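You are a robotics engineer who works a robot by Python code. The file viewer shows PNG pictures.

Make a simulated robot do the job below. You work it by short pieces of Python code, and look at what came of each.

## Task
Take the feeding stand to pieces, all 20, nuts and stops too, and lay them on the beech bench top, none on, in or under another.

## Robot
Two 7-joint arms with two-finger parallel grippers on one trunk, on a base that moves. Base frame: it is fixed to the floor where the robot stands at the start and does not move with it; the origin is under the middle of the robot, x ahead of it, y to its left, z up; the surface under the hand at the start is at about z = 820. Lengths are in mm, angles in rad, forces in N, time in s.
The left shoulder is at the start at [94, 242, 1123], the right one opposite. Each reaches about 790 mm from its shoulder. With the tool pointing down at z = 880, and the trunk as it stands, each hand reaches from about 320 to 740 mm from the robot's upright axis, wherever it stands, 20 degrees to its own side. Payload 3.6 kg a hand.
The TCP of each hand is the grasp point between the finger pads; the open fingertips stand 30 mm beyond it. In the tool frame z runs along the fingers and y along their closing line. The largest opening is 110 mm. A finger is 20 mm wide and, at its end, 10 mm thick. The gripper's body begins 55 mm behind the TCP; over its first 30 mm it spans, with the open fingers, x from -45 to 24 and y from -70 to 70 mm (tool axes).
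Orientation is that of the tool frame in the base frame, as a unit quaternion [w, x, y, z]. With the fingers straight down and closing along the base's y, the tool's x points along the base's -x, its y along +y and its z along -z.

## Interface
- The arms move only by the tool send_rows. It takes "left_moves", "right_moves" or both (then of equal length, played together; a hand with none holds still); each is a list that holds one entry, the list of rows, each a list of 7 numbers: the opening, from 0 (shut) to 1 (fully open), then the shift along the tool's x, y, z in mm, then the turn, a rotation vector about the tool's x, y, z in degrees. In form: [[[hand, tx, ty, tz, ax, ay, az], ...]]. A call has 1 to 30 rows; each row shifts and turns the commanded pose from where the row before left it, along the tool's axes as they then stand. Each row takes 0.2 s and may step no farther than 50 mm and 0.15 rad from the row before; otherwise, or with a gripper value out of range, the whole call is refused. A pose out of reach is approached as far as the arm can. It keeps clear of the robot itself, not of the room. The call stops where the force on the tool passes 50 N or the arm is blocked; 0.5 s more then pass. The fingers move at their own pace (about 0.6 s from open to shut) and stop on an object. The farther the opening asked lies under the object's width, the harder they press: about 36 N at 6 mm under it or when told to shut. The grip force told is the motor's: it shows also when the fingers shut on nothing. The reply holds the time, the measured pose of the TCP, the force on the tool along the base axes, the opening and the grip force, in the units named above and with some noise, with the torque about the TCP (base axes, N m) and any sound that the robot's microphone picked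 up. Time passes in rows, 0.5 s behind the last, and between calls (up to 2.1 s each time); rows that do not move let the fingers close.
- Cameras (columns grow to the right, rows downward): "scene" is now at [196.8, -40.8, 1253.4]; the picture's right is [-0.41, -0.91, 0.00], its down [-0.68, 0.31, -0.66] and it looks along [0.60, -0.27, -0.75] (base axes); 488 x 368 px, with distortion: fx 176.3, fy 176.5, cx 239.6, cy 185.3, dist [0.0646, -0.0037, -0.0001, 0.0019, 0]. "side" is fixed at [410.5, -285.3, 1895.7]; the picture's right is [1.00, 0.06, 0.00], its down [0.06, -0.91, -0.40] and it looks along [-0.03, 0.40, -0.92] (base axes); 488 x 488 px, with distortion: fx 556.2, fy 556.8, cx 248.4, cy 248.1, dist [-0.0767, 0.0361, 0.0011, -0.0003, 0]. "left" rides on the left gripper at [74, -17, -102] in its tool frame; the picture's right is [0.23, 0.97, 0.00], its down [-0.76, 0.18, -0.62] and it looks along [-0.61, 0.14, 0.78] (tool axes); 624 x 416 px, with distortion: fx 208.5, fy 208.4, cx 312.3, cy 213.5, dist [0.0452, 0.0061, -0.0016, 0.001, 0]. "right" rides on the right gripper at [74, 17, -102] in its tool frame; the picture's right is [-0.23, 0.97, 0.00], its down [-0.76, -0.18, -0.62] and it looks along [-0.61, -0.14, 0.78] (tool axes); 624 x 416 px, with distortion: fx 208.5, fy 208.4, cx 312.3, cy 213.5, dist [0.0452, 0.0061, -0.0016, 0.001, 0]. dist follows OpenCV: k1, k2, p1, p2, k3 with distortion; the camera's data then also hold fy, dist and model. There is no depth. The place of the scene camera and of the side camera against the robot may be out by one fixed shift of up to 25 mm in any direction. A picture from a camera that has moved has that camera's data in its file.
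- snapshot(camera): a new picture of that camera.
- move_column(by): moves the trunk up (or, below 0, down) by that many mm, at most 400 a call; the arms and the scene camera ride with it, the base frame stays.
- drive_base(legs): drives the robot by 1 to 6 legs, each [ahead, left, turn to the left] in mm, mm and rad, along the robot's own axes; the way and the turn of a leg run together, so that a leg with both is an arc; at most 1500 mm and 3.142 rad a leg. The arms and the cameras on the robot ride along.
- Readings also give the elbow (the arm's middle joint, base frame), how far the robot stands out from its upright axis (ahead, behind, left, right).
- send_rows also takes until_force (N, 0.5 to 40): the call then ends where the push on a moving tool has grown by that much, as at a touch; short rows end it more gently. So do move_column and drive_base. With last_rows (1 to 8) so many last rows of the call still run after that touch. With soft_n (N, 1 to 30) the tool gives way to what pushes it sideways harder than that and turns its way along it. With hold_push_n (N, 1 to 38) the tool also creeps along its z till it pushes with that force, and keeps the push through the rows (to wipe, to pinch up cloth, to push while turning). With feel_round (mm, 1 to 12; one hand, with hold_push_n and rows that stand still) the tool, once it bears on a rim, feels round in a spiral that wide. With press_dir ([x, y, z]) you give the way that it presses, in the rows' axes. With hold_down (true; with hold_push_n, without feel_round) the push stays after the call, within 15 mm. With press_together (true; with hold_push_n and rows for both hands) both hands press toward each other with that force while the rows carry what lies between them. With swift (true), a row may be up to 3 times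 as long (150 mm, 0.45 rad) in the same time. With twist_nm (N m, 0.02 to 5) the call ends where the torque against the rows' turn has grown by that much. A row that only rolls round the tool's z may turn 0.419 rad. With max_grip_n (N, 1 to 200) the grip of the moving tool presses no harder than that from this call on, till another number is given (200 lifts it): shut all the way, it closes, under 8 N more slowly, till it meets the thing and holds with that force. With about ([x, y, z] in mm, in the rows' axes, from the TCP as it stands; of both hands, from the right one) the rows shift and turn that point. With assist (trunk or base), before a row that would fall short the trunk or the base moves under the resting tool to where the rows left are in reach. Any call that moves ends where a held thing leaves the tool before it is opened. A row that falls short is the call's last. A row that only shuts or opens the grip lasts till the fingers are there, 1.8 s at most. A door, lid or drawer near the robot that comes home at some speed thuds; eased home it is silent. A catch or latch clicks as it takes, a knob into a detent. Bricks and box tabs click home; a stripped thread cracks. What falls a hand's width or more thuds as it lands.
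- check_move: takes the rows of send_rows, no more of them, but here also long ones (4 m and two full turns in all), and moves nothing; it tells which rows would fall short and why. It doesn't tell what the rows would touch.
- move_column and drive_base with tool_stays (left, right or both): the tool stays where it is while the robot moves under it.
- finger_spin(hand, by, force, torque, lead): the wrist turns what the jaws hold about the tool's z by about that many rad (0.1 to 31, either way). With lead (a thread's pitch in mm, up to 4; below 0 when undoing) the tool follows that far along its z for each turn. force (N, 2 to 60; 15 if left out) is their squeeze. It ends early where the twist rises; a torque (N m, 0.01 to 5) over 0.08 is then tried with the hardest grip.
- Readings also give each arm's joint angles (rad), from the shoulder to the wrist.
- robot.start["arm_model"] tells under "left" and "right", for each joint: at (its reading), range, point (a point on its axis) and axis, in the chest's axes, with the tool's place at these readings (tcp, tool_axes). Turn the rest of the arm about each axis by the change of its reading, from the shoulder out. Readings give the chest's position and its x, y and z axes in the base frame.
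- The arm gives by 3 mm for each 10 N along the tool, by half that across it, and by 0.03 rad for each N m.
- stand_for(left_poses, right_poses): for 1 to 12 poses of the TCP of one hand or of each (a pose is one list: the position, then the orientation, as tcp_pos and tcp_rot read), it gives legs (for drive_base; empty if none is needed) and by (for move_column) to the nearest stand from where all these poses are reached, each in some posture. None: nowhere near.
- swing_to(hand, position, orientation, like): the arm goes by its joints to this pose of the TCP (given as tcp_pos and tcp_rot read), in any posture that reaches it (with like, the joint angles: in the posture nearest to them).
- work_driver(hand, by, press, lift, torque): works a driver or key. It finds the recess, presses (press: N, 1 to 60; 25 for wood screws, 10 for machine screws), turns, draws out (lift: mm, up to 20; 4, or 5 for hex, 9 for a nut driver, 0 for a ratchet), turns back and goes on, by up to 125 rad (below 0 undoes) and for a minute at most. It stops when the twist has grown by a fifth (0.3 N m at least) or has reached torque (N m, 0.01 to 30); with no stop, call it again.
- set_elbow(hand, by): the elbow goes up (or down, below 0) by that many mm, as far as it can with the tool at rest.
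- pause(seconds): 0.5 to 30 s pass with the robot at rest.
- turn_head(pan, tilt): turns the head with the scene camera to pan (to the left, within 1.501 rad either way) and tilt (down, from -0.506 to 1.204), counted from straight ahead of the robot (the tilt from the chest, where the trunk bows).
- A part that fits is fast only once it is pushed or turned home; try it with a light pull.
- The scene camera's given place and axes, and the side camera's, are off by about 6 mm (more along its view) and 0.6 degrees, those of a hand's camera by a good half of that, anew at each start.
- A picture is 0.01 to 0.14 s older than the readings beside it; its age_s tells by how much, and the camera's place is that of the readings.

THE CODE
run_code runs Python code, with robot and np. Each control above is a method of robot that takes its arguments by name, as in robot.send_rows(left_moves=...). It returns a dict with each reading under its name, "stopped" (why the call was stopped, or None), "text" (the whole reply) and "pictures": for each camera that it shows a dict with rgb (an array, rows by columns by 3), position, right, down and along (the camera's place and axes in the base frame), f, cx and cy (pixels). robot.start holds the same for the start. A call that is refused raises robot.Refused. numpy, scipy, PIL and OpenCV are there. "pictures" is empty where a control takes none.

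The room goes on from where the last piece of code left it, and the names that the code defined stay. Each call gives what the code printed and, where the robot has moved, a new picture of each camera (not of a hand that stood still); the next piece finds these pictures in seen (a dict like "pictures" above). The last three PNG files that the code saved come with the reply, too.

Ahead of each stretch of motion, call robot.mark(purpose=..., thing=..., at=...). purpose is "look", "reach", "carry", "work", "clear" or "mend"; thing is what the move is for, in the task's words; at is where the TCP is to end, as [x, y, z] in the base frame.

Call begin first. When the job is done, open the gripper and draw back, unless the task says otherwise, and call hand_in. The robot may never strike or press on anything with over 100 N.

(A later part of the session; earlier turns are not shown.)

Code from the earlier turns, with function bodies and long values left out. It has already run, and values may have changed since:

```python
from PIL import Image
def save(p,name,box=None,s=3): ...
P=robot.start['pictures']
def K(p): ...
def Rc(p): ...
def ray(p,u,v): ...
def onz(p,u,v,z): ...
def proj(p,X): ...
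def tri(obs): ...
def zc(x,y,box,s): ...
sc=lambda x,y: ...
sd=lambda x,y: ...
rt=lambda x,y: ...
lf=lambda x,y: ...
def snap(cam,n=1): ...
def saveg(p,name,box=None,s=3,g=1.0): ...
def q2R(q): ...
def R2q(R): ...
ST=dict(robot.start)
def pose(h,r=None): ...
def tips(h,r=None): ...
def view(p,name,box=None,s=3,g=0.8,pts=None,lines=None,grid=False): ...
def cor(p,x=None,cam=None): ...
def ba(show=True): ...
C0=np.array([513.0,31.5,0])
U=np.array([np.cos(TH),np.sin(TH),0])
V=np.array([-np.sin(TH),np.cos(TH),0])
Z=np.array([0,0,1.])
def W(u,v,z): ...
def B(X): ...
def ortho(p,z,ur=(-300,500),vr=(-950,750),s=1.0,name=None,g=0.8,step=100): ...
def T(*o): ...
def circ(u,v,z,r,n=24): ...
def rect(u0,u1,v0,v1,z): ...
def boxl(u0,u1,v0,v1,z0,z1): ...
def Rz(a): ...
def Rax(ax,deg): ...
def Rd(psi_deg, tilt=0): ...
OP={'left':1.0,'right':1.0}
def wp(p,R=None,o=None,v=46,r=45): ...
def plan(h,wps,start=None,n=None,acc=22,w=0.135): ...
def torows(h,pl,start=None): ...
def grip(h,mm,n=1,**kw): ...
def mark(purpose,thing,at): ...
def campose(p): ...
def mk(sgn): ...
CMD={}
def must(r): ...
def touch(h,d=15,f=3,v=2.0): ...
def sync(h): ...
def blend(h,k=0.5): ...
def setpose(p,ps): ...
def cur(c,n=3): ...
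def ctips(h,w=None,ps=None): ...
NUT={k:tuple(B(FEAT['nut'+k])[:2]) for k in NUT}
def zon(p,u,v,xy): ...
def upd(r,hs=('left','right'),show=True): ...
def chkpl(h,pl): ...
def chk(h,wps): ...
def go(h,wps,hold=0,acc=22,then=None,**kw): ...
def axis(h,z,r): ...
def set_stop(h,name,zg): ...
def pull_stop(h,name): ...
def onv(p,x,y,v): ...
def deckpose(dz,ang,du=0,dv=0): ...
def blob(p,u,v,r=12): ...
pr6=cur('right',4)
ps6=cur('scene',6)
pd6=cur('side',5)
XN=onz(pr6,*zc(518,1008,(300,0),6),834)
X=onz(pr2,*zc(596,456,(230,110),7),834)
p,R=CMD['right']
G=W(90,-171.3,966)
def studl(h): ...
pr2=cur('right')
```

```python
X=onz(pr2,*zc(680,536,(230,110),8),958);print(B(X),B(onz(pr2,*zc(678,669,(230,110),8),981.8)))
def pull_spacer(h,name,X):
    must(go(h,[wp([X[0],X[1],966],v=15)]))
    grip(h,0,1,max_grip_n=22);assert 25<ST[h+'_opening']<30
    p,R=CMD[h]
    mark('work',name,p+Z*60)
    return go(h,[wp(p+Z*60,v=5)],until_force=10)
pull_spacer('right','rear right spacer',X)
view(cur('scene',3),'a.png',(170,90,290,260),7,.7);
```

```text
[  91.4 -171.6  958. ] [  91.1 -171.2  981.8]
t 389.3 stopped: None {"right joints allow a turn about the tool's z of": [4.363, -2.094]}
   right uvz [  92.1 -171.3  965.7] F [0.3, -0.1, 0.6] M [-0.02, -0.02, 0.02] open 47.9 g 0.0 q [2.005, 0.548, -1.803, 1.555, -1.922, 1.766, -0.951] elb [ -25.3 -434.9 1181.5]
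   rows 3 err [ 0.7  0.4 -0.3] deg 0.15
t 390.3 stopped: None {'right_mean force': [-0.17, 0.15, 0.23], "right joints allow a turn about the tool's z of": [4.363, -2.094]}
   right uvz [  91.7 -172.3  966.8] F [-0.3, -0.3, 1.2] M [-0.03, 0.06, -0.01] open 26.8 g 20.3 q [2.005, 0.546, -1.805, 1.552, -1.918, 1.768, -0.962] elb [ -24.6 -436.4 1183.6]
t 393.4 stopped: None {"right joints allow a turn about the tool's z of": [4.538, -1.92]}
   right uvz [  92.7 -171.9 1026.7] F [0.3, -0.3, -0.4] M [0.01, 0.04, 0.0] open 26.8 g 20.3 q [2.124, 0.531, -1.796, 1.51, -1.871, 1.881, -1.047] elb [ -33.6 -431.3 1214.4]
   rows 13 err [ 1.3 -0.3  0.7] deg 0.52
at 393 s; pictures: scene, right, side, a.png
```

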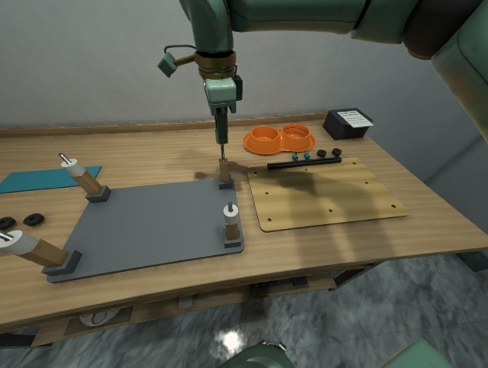

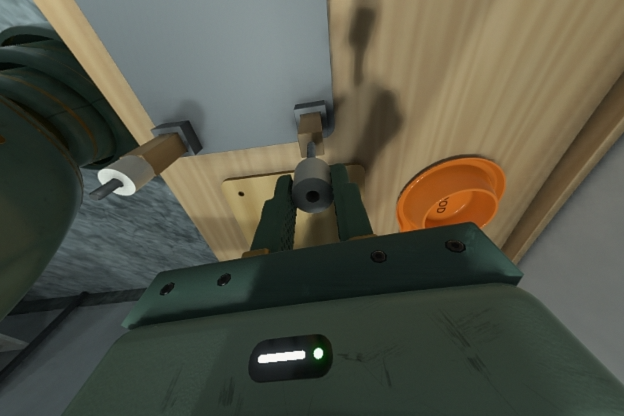

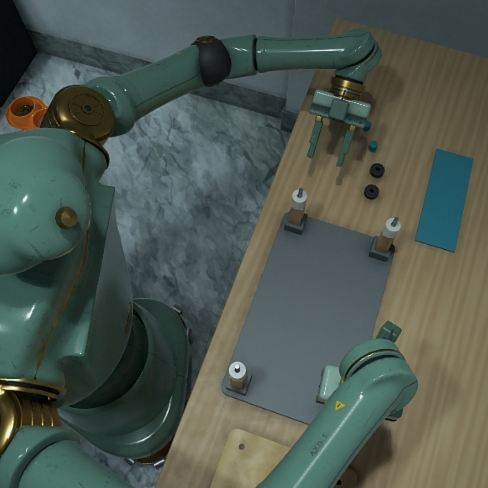

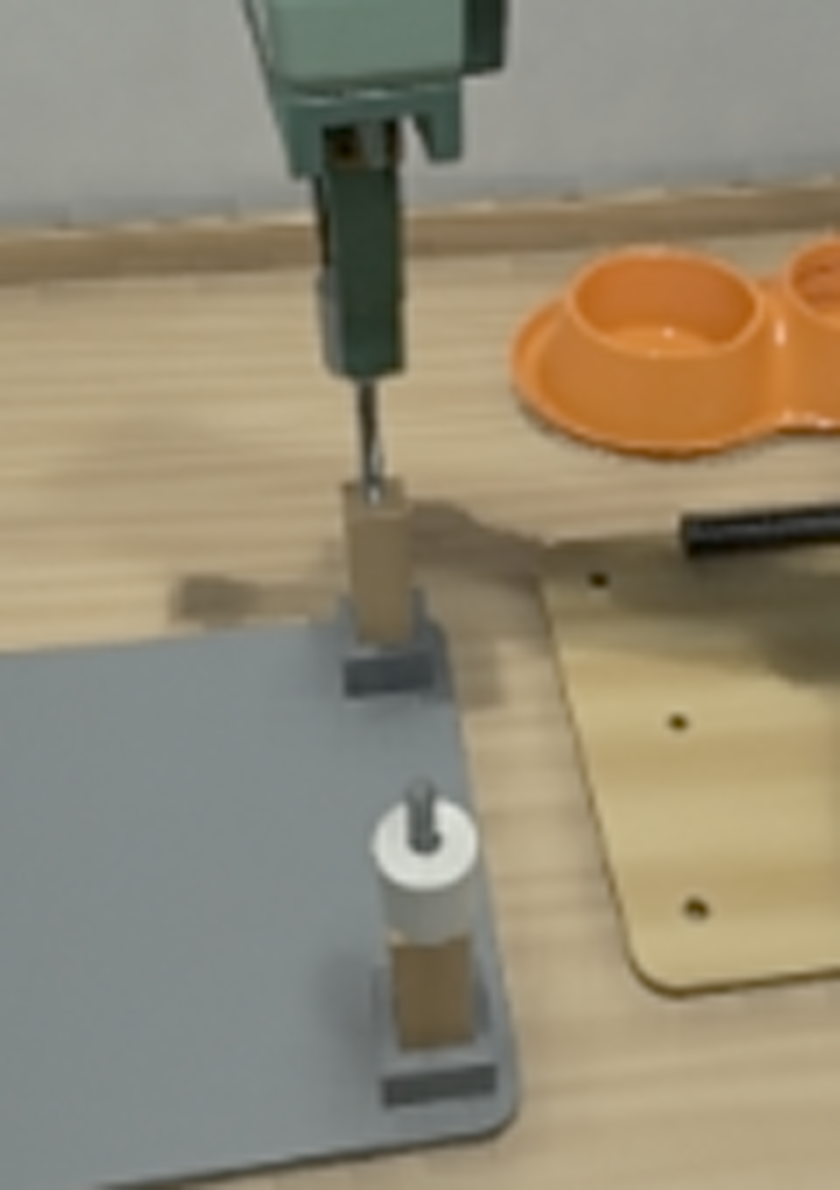

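```python
def set_spacer(h,name):
    r=touch(h,13,3,1.8);assert r['stopped'] and abs(ST[h+'_tcp_pos'][2]-858.5)<4
    mark('clear',name,CMD[h][0]);grip(h,42);blend(h)
p,R=CMD['right']
mark('carry','rear right spacer',W(200,-205,858))
must(go('right',[wp(p+Z*10,r=8),wp(W(200,-205,1030),r=60),wp(W(200,-205,864))]))
set_spacer('right','rear right spacer')
p,R=CMD['right']
G=W(-89.5,-171.6,966)
mark('reach','front right spacer',G)
must(go('right',[wp(p+Z*110,r=55),wp(W(80,-240,1040),Rd(-75),48,r=60),wp(G+Z*74,Rd(-60),r=22),wp(G+Z*30,v=16)]))
blend('right',0.3)
pr2=cur('right');view(pr2,'a.png',(230,110,400,240),8,.7,pts=ctips('right',50),lines=studl('right'));
```

```text
t 395.4 stopped: None {"right joints allow a turn about the tool's z of": [4.538, -1.571]}
   right uvz [ 198.9 -204.4  863.7] F [-0.4, -0.1, -0.8] M [-0.03, 0.0, -0.01] open 26.8 g 20.1 q [1.775, 0.4, -1.859, 0.948, -1.878, 1.599, -1.332] elb [ -16.8 -387.1 1116.2]
   rows 8 err [-1.1  0.6 -0.3] deg 0.50
t 397.3 stopped: stopped in row 7 (right hand): the force on the tool changed by as much as was asked; the commanded pose now lies on the row's line, as far along as the tool got {"right joints allow a turn about the tool's z of": [4.538, -1.571]}
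   right uvz [ 199.6 -204.5  858.1] F [0.0, -0.5, -0.1] M [-0.01, 0.02, 0.01] open 26.8 g 20.4 q [1.763, 0.393, -1.857, 0.934, -1.876, 1.59, -1.333] elb [ -13.  -384.4 1113.6]
   rows 8 err [-0.4  0.5  7.1] deg 0.50
t 398.2 stopped: None {'right_mean force': [0.11, 0.05, 0.09], "right joints allow a turn about the tool's z of": [4.538, -1.571]}
   right uvz [ 199.6 -204.9  857.6] F [0.7, -0.2, -0.5] M [-0.01, 0.01, 0.0] open 41.8 g 0.1 q [1.763, 0.393, -1.857, 0.934, -1.876, 1.59, -1.333] elb [ -13.  -384.4 1113.6]
t 401.4 stopped: None {"right joints allow a turn about the tool's z of": [4.363, -2.269]}
   right uvz [ -90.3 -171.7  994.8] F [0.5, 0.1, -0.6] M [0.02, -0.03, -0.01] open 47.6 g 0.0 q [2.1, 0.611, -1.695, 2.22, -1.869, 1.759, -0.78] elb [ -38.6 -456.1 1208.9]
   rows 14 err [-0.8 -0.1 -1.2] deg 0.43
at 401 s; pictures: scene, right, side, a.png
```

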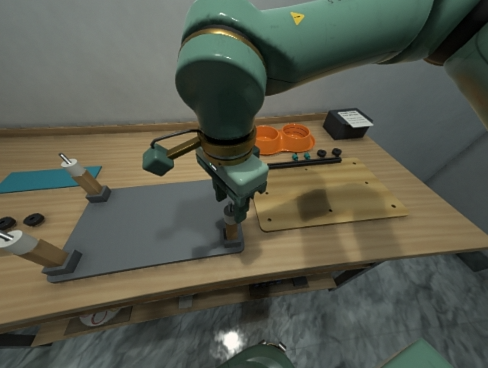

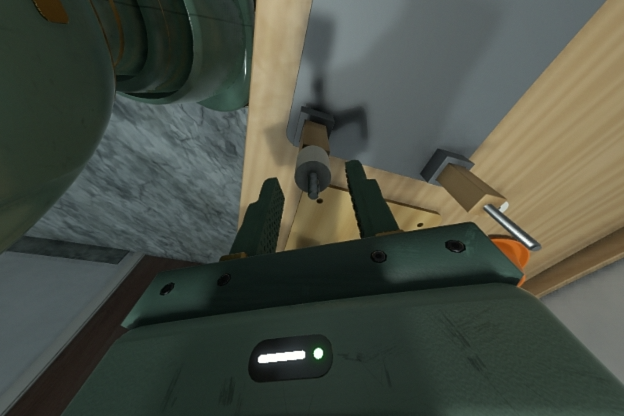

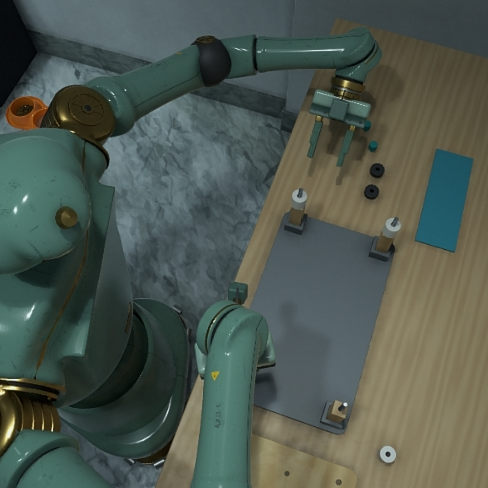

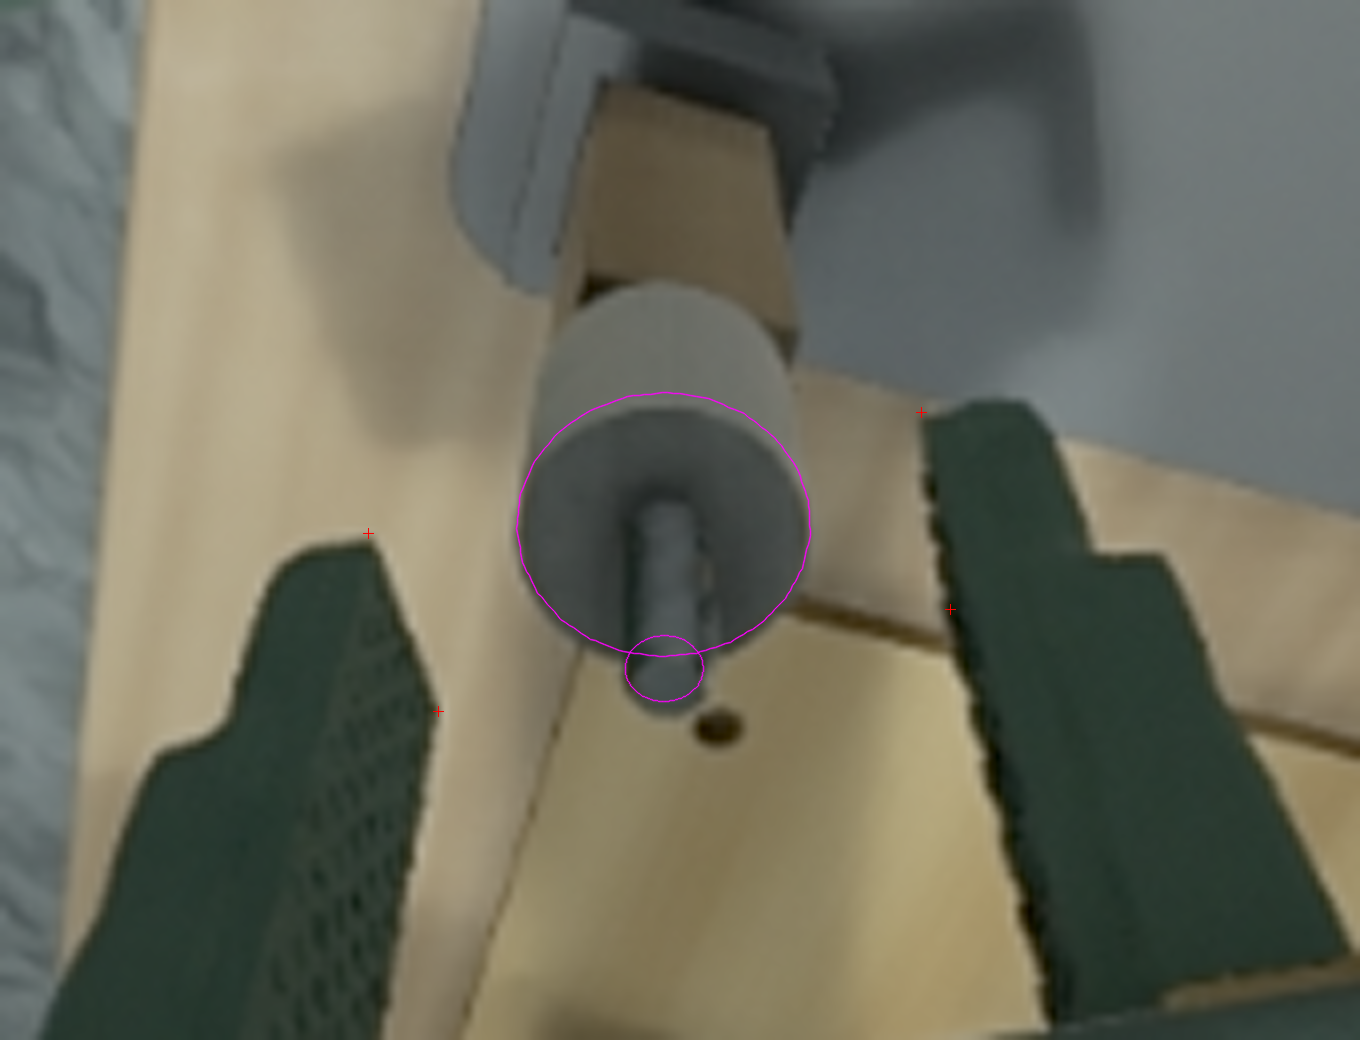

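```python
X=onz(pr2,*zc(664,538,(230,110),8),958);print(B(X))
must(pull_spacer('right','front right spacer',X));assert ST['right_contact_force'][2]>-2
p,R=CMD['right']
mark('carry','front right spacer',W(200,-255,858))
must(go('right',[wp(p+Z*16,r=12),wp(W(200,-255,1042),Rd(-85),r=60),wp(W(200,-255,864))]))
set_spacer('right','front right spacer')
p,R=CMD['right']
RL=Rd(-90,-50); LEG={'BR':(90.8,-171.6),'FR':(-89.3,-172.2)}
G=W(*LEG['BR'],900)-RL[:,2]*25
mark('reach','rear right leg',G)
must(go('right',[wp(p+Z*75,r=35),wp(G-RL[:,2]*85,RL,50,r=30),wp(G-RL[:,2]*30,v=18)]))
blend('right',0.3)
def legl(u,v): return boxl(u-12,u+12,v-12,v+12,858,928)+[circ(u,v,981.8,3.3)]
pr2=cur('right');view(pr2,'a.png',(200,20,420,260),5,.7,pts=ctips('right',52),lines=legl(*LEG['BR']));
```

```text
[ -89.5 -172.3  958. ]
t 402.3 stopped: None {"right joints allow a turn about the tool's z of": [4.363, -2.269]}
   right uvz [ -90.2 -171.5  965.7] F [0.5, -0.4, -0.1] M [0.0, 0.01, -0.01] open 47.6 g 0.1 q [2.042, 0.607, -1.737, 2.236, -1.932, 1.712, -0.738] elb [ -35.5 -456.4 1194.1]
   rows 3 err [-0.7  0.8 -0.3] deg 0.30
t 403.5 stopped: None {'right_mean force': [-0.09, -0.34, 0.33], "right joints allow a turn about the tool's z of": [4.363, -2.269]}
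   right uvz [ -90.1 -171.1  965.9] F [0.4, -1.0, 0.5] M [-0.04, -0.02, 0.02] open 26.7 g 20.2 q [2.042, 0.607, -1.737, 2.232, -1.93, 1.714, -0.74] elb [ -33.7 -456.9 1188.4]
t 406.6 stopped: None {"right joints allow a turn about the tool's z of": [4.363, -2.094]}
   right uvz [ -89.2 -172.4 1026.5] F [0.5, 0.0, -0.5] M [0.0, 0.0, 0.01] open 26.7 g 19.6 q [2.161, 0.616, -1.651, 2.19, -1.805, 1.819, -0.834] elb [ -44.3 -459.6 1223.1]
   rows 13 err [ 0.3 -0.1  0.5] deg 0.25
t 409.6 stopped: None {"right joints allow a turn about the tool's z of": [4.712, -1.571]}
   right uvz [ 200.3 -255.6  864.8] F [-0.1, -1.1, 0.0] M [0.0, 0.03, 0.06] open 26.7 g 19.4 q [1.789, 0.543, -1.862, 1.065, -1.885, 1.576, -1.342] elb [ -20.8 -430.2 1116.6]
   rows 13 err [ 0.3 -0.6  0.8] deg 0.57
t 411.5 stopped: stopped in row 7 (right hand): the force on the tool changed by as much as was asked; the commanded pose now lies on the row's line, as far along as the tool got {"right joints allow a turn about the tool's z of": [4.712, -1.571]}
   right uvz [ 201.3 -255.2  856.9] F [0.1, 0.1, -1.0] M [-0.03, -0.02, -0.01] open 26.7 g 20.2 q [1.773, 0.539, -1.861, 1.054, -1.885, 1.562, -1.342] elb [ -21.4 -433.9 1117.8]
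   rows 8 err [ 1.3 -0.2  5.9] deg 0.45
t 412.0 stopped: None {'right_mean force': [-0.11, 0.19, -0.11], "right joints allow a turn about the tool's z of": [4.712, -1.571]}
   right uvz [ 200.  -254.5  856.4] F [0.5, -0.1, -0.2] M [0.0, -0.01, -0.01] open 42.0 g 0.0 q [1.772, 0.538, -1.861, 1.054, -1.885, 1.56, -1.34] elb [ -21.1 -430.7 1115.4]
t 415.0 stopped: None {"right joints allow a turn about the tool's z of": [4.189, -1.92]}
   right uvz [  91.5 -212.8  935.9] F [-0.6, 0.6, -0.4] M [0.02, 0.0, 0.0] open 49.7 g 0.1 q [1.504, 1.066, -1.424, 1.77, -1.358, 0.976, -1.121] elb [ -94.4 -580.4 1084.2]
   rows 13 err [0.7 0.9 0.5] deg 0.32
at 415 s; pictures: scene, right, side, a.png
```

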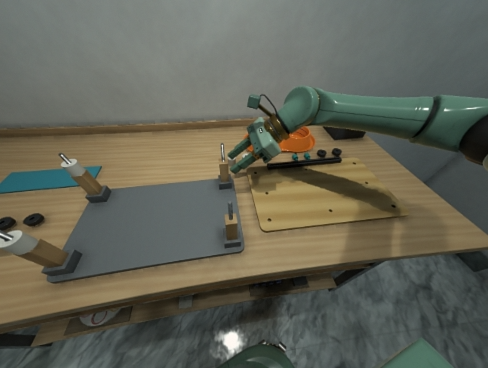

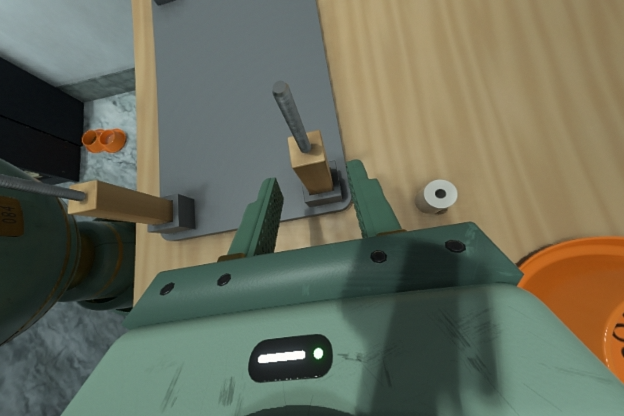

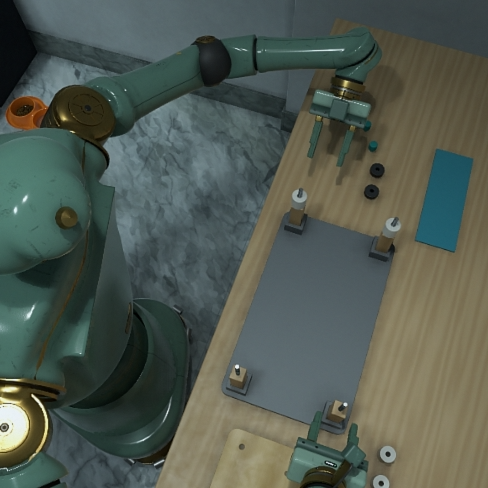

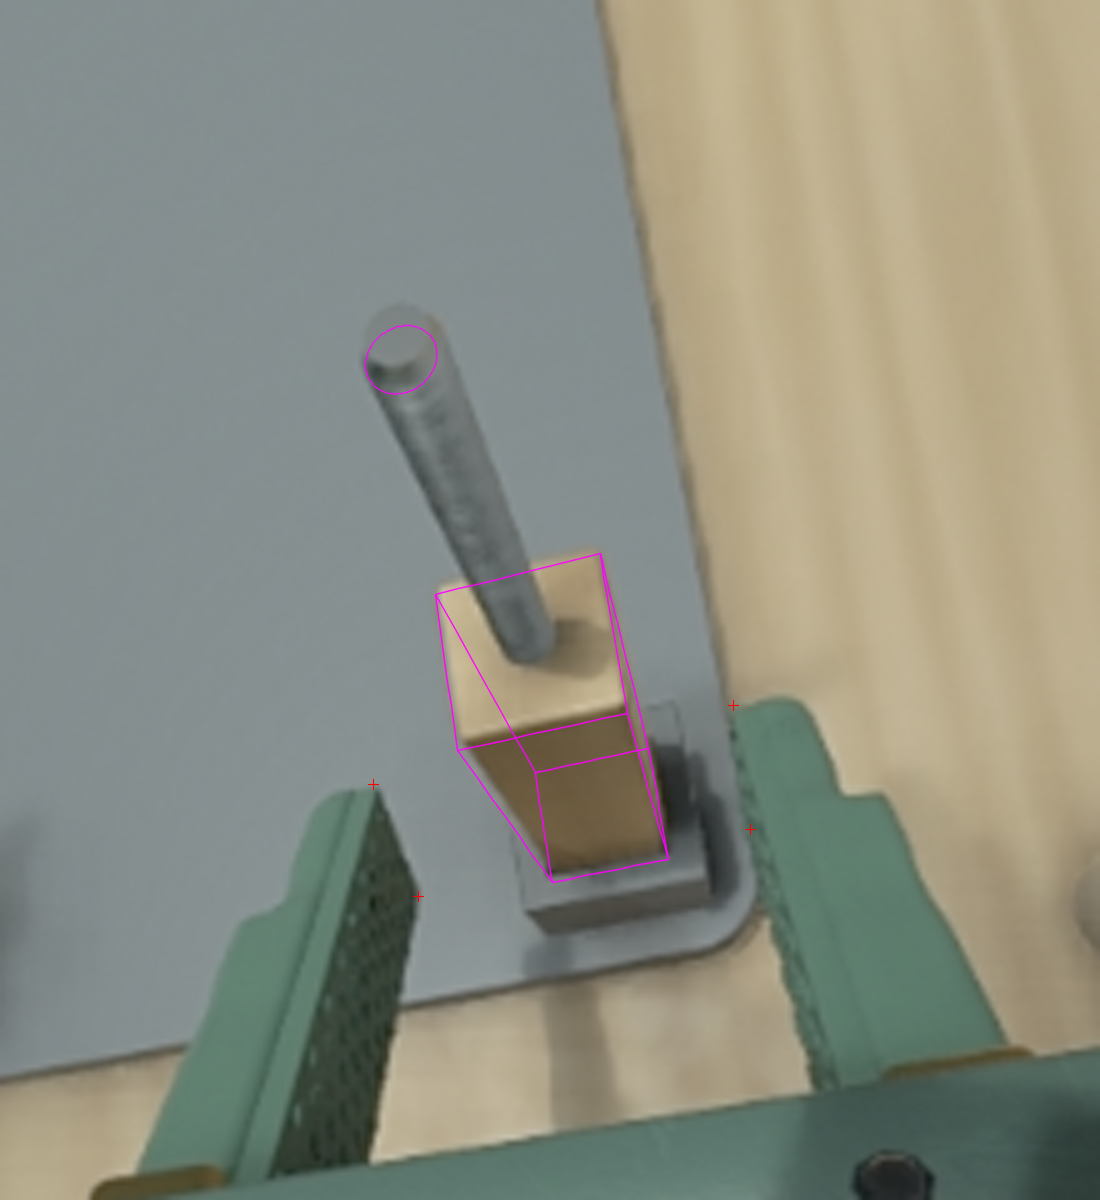

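```python
must(go('right',[wp(G,RL,v=15)]))
grip('right',0,1,max_grip_n=200);assert 21<ST['right_opening']<26
p,R=CMD['right'];pg0=cur('right',1)
mark('work','rear right leg',p+Z*40)
go('right',[wp(p+Z*7,v=2.5)],hold=2,until_force=15)
pr2=cur('right',2);view(pr2,'a.png',(200,20,420,260),4,.7,lines=legl(*LEG['BR'])+[rect(-120,120,-200,200,830)])
view(cur('scene',3),'b.png',(30,130,290,290),5,.7);
```

```text
t 416.0 stopped: None {"right joints allow a turn about the tool's z of": [4.712, -1.92]}
   right uvz [  90.8 -190.8  914.9] F [-0.1, -0.8, 0.8] M [0.03, 0.02, 0.0] open 49.7 g 0.0 q [1.475, 1.004, -1.44, 1.749, -1.389, 0.916, -1.077] elb [ -82.7 -564.1 1073.2]
   rows 3 err [-0.  -0.  -1.2] deg 0.40
t 416.5 stopped: None {'right_mean force': [0.2, 0.07, -0.01], "right joints allow a turn about the tool's z of": [4.712, -1.92]}
   right uvz [  91.  -190.4  915. ] F [0.1, 0.4, 0.7] M [-0.01, -0.03, -0.02] open 23.2 g 35.5 q [1.471, 1.002, -1.438, 1.747, -1.386, 0.913, -1.08] elb [ -82.7 -564.1 1073.2]
t 417.7 stopped: None {'right_mean force': [-0.14, 0.01, -0.86], "right joints allow a turn about the tool's z of": [4.712, -1.92]}
   right uvz [  89.6 -190.8  923.7] F [0.5, 0.2, -0.2] M [0.02, 0.01, 0.02] open 23.2 g 35.9 q [1.485, 1.007, -1.433, 1.756, -1.389, 0.925, -1.068] elb [ -82.1 -567.5 1073.3]
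   rows 5 err [-1.2 -0.   0.6] deg 0.33
at 418 s; pictures: scene, right, side, a.png, b.png
```

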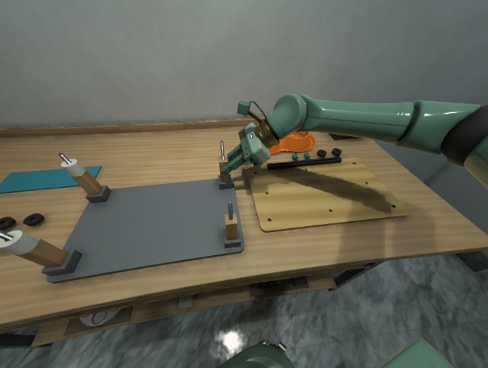

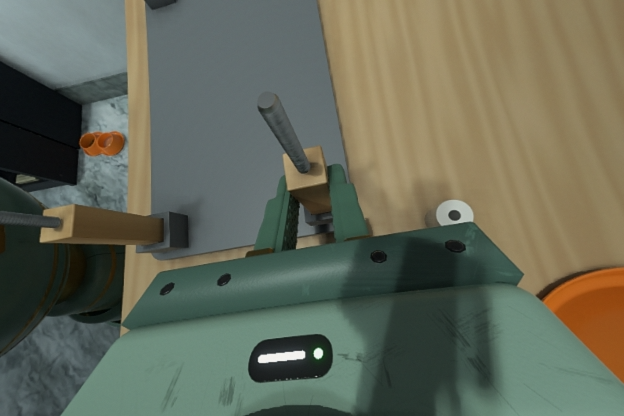

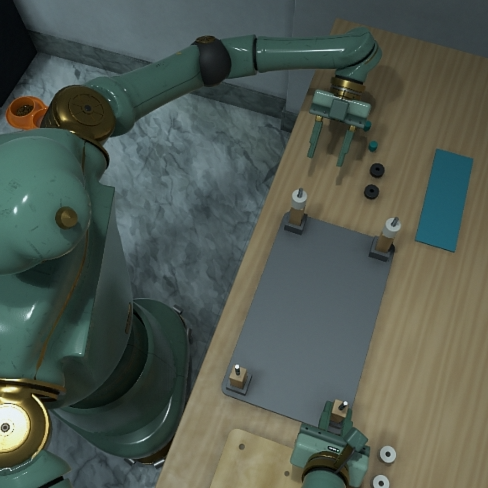

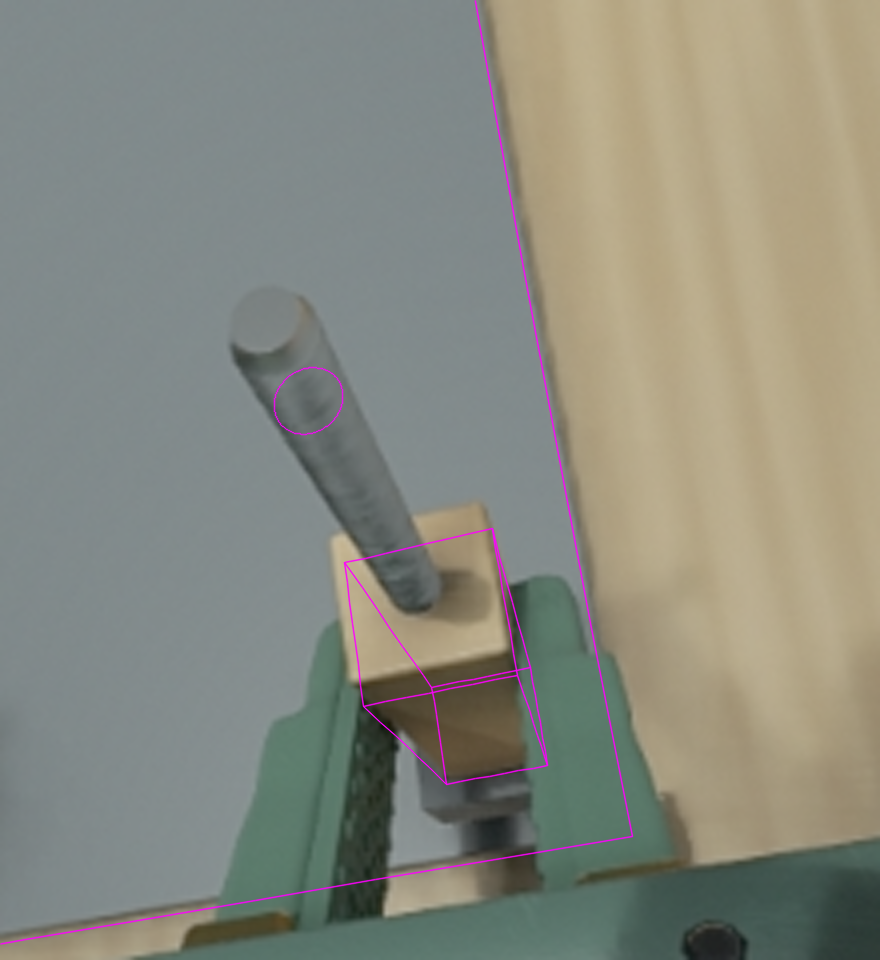

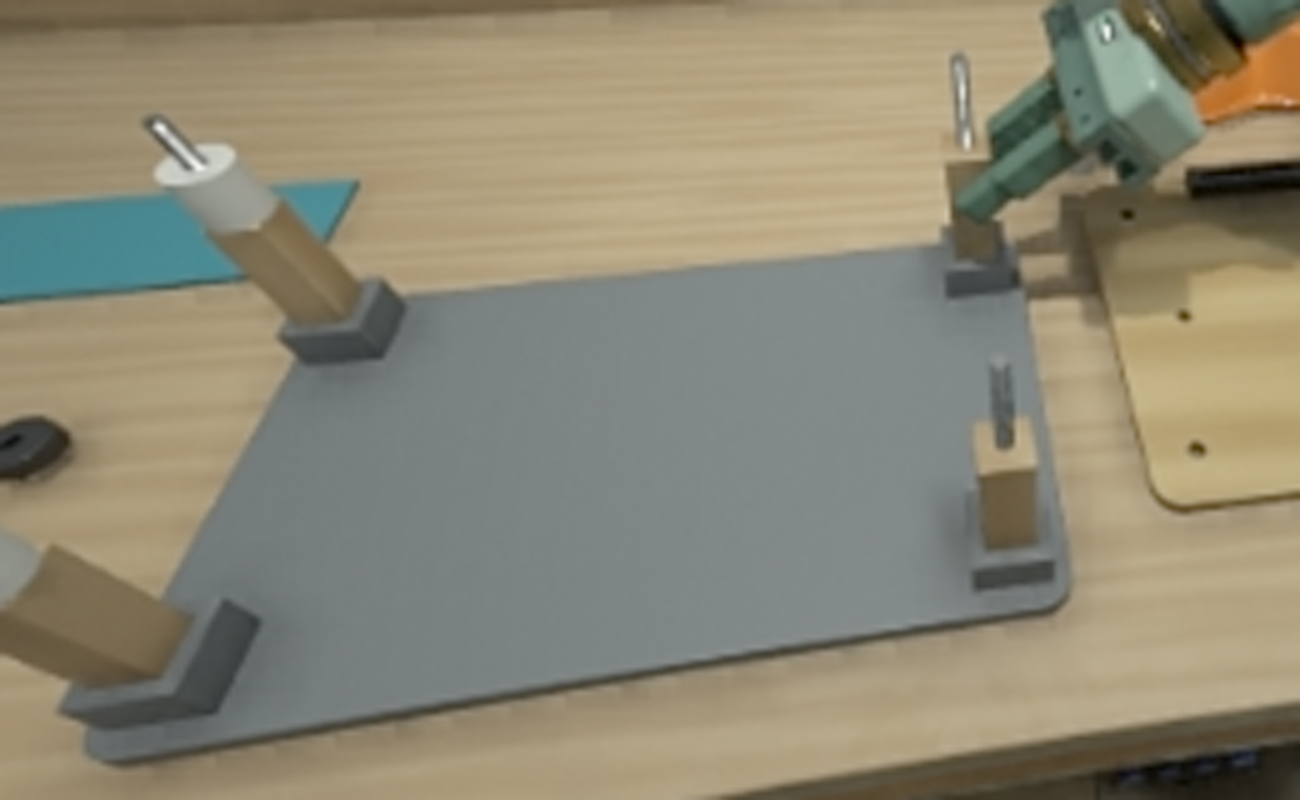

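```python
def grid(x,y,z,n=5): return np.array([[a,b,c] for a in np.linspace(*x,n) for b in np.linspace(*y,n) for c in np.linspace(*z,n)])
def handpts(h,w):
    s=-17 if h=='left' else 17
    return np.vstack([grid((-10,10),(w/2,w/2+14),(-55,30),4),grid((-10,10),(-w/2-14,-w/2),(-55,30),4),grid((-45,24),(-70,70),(-115,-55),9),grid((56,100),(s-20,s+20),(-130,-92)),grid((-45,45),(-45,45),(-230,-115),7)])
OB={'base':(-120,120,-200,200,830),'deck':(-77,163,-648,-248,830),'rail':(140,160,-578,-318,845),'bowl':(218,384,-550,-260,870),'guard':(150,240,224,465,826),
'sp1':(186,215,-270,-190,851),'nutsL':(23,57,286,378,835),'stL':(4,24,403,423,846),'stF':(-23,-3,453,473,846),'bench':(-170,440,-775,820,820)}
for k,(u,v) in NUT.items(): OB['leg'+k]=(u-14,u+14,v-14,v+14,983);OB['sock'+k]=(u-19,u+19,v-19,v+19,859)
def clear(h,wps,w=50,extra=None,skip=(),start=None):
    pl=plan(h,wps,start or CMD[h],n=120);H=handpts(h,w)
    if extra is not None:H=np.vstack([H,extra])
    M=np.array([U,V,Z]);res={}
    for i,(p,R,o) in enumerate(pl):
        X=(p+H@R.T-C0)@M.T
        for k,b in OB.items():
            if k in skip: continue
            d=np.sqrt(np.maximum(0,np.maximum(b[0]-X[:,0],X[:,0]-b[1]))**2+np.maximum(0,np.maximum(b[2]-X[:,1],X[:,1]-b[3]))**2+np.maximum(0,X[:,2]-b[4])**2).min()
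            if d<res.get(k,(1e9,))[0]:res[k]=(round(float(d),1),i)
    print('clear',{k:v for k,v in res.items() if v[0]<45});return min(v[0] for v in res.values())
def legpts(G,R,uv):
    X=np.vstack([grid((-12,12),(-12,12),(828,928),3),grid((-4,4),(-4,4),(940,983),3)])
    return (np.array([W(uv[0]+a,uv[1]+b,c) for a,b,c in X])-G)@R
LP=legpts(G,RL,LEG['BR']);del OB['legBR']
must(go('right',[wp(G+Z*38,v=5)],until_force=8))
RP=Rd(0,40);GP=W(240,-65,832)-RP[:,2]*25
w_=[wp(G+Z*62,r=18),wp(GP+Z*75-U*5,Rd(-6,35),r=40),wp(GP+Z*6,RP,v=30)]
assert clear('right',w_,24,LP)>4
mark('carry','rear right leg',GP)
must(go('right',w_))
r=touch('right',14,3,1.8)
view(cur('side',2),'a.png',(330,340,488,488),6,.7)
view(cur('right',2),'b.png',(150,60,480,300),4,.7);print(B(GP))
```

```text
t 419.5 stopped: None {"right joints allow a turn about the tool's z of": [4.712, -1.92]}
   right uvz [  90.  -190.4  954.6] F [-0.4, -0.1, 0.0] M [0.01, 0.01, 0.03] open 23.2 g 36.0 q [1.543, 1.018, -1.414, 1.778, -1.4, 0.984, -1.031] elb [ -82.2 -567.4 1085.9]
   rows 7 err [-0.8  0.4  0.5] deg 0.33
clear {'base': (33.3, 119), 'sp1': (36.5, 47), 'bench': (6.0, 119), 'sockBR': (7.3, 0)}
t 424.0 stopped: None {"right joints allow a turn about the tool's z of": [5.061, -1.222]}
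   right uvz [223.6 -64.8 855.4] F [-0.1, 0.6, -0.4] M [0.03, 0.01, -0.01] open 23.2 g 36.0 q [1.826, 0.091, -2.145, 1.082, -2.346, 1.127, -1.843] elb [ -30.1 -297.6 1127.4]
   rows 20 err [-0.3  0.2 -1.8] deg 0.22
t 425.6 stopped: stopped in row 5 (right hand): the force on the tool changed by as much as was asked; the commanded pose now lies on the row's line, as far along as the tool got {"right joints allow a turn about the tool's z of": [5.061, -1.222]}
   right uvz [222.9 -65.6 852.3] F [0.6, -0.3, -0.9] M [-0.02, 0.02, -0.02] open 23.2 g 36.2 q [1.815, 0.087, -2.147, 1.072, -2.349, 1.121, -1.84] elb [ -28.4 -293.3 1120.6]
   rows 8 err [-1.  -0.6  9.1] deg 0.22
[223.9 -65.  851.2]
at 426 s; pictures: scene, right, side, a.png, b.png
```

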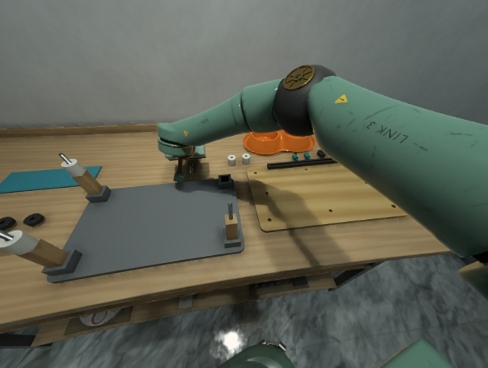

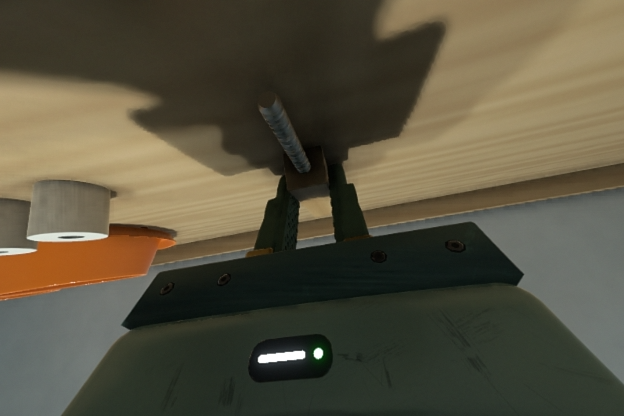

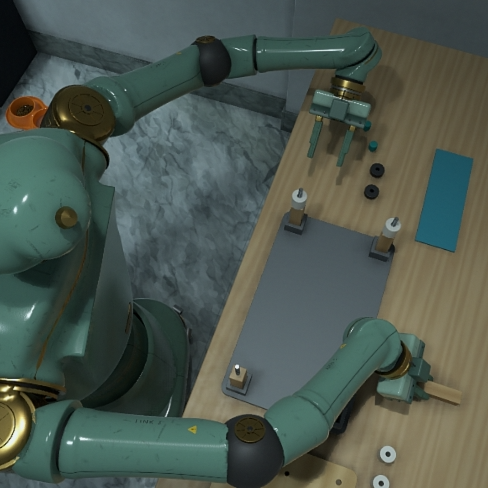

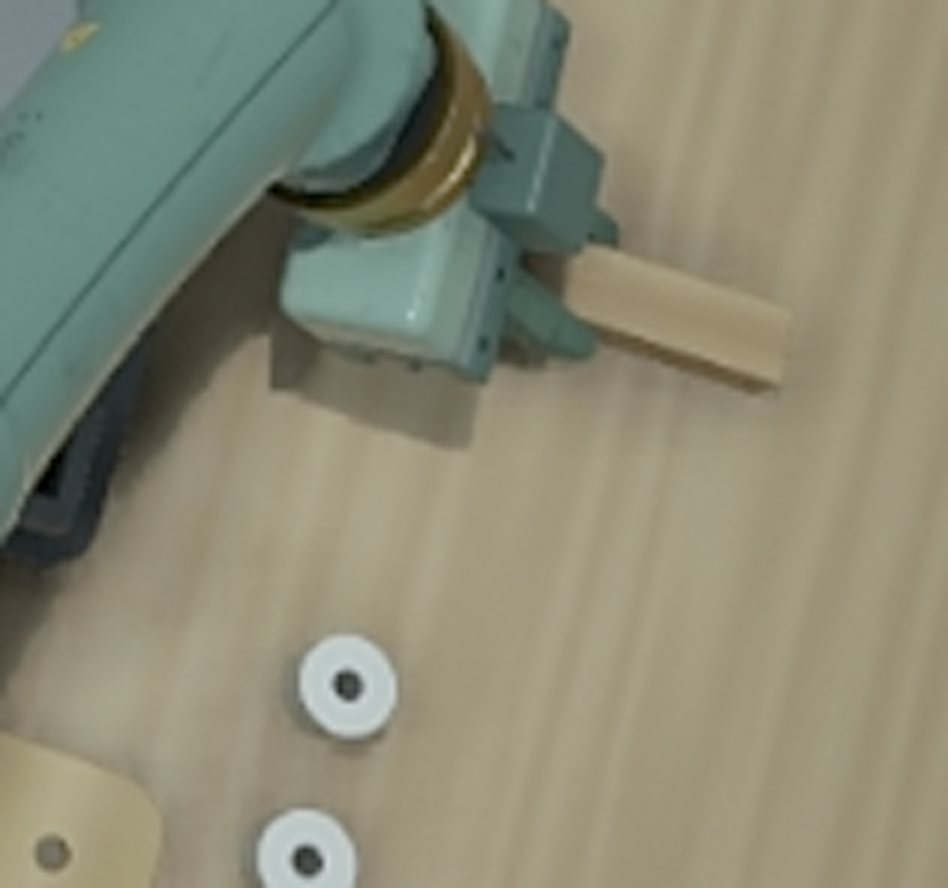

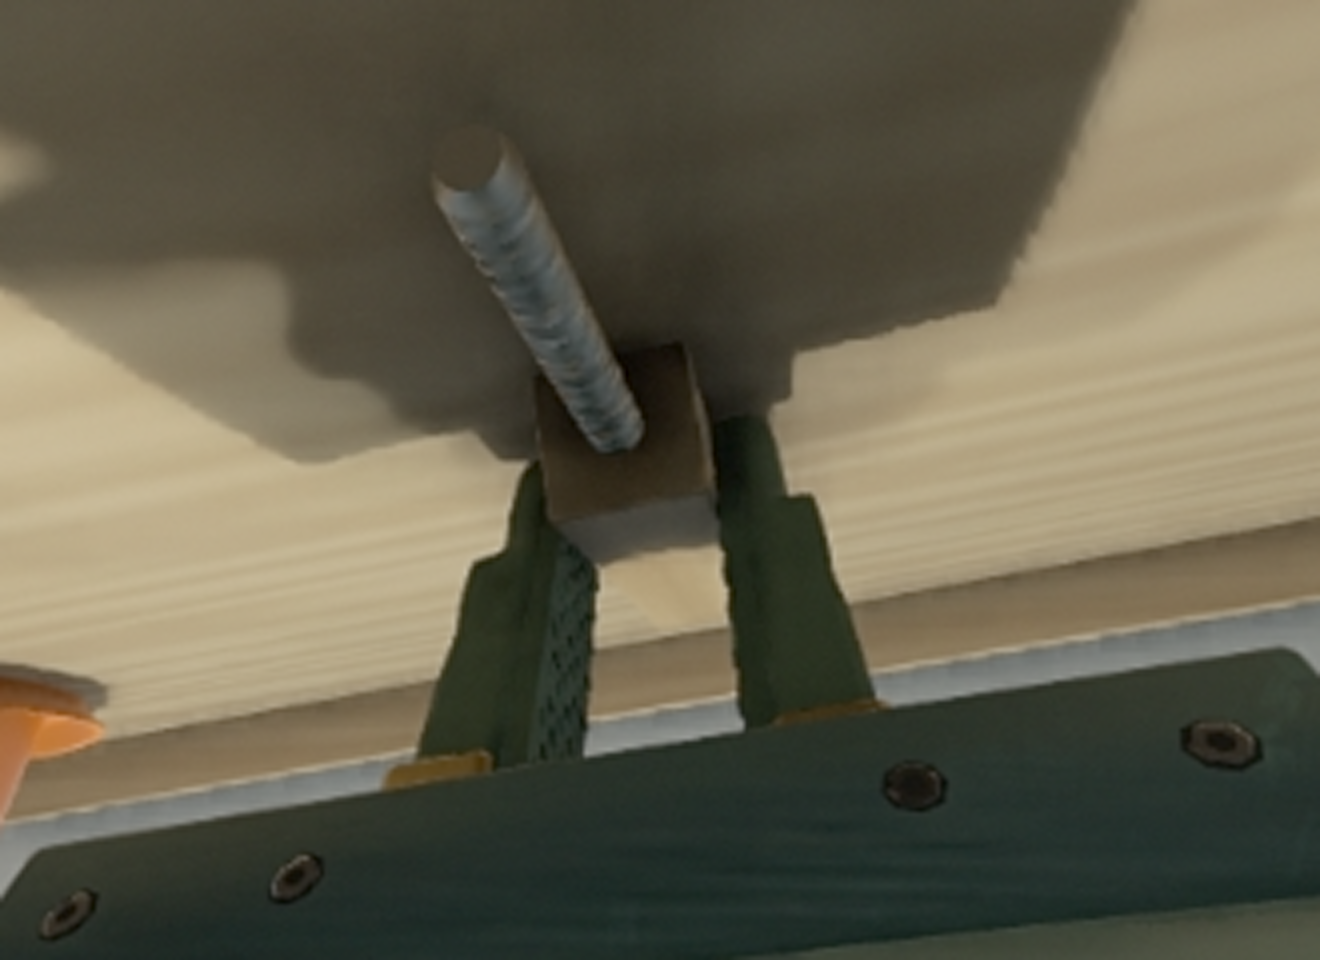

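```python
mark('clear','rear right leg',CMD['right'][0]);grip('right',46);blend('right')
p,R=CMD['right']
RL=Rd(0,-50);G=W(*LEG['FR'],900)-RL[:,2]*25
w_=[wp(p+Z*60-U*10,r=35),wp(G-RL[:,2]*85,RL,50,r=30),wp(G-RL[:,2]*30,v=18)]
clear('right',w_,50,skip=('bench',))
if chk('right',w_+[wp(G,r=0),wp(G+Z*62)]):
    mark('reach','front right leg',G)
    must(go('right',w_));blend('right',0.3)
    pr2=cur('right');view(pr2,'a.png',(200,20,420,260),5,.7,pts=ctips('right',52),lines=legl(*LEG['FR']))
```

```text
t 426.2 stopped: None {'right_mean force': [-0.04, 0.05, 0.07], "right joints allow a turn about the tool's z of": [5.061, -1.222]}
   right uvz [223.  -65.1 851.1] F [0.6, 0.5, 0.7] M [0.02, 0.0, -0.01] open 46.2 g 0.0 q [1.815, 0.089, -2.149, 1.075, -2.351, 1.121, -1.836] elb [ -26.9 -295.4 1120.4]
clear {'base': (28.0, 0), 'legFR': (10.7, 119)}
right every row is in reach
t 430.3 stopped: None {"right joints allow a turn about the tool's z of": [5.934, -0.349]}
   right uvz [ -48.2 -172.2  936.1] F [-0.2, 0.4, -0.1] M [-0.03, 0.0, 0.0] open 50.1 g 0.1 q [1.878, 0.508, -1.943, 1.503, -1.292, 1.974, -2.667] elb [ -20.7 -424.5 1142.4]
   rows 18 err [-1.  -0.   0.7] deg 0.34
at 430 s; pictures: scene, right, side, a.png
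```

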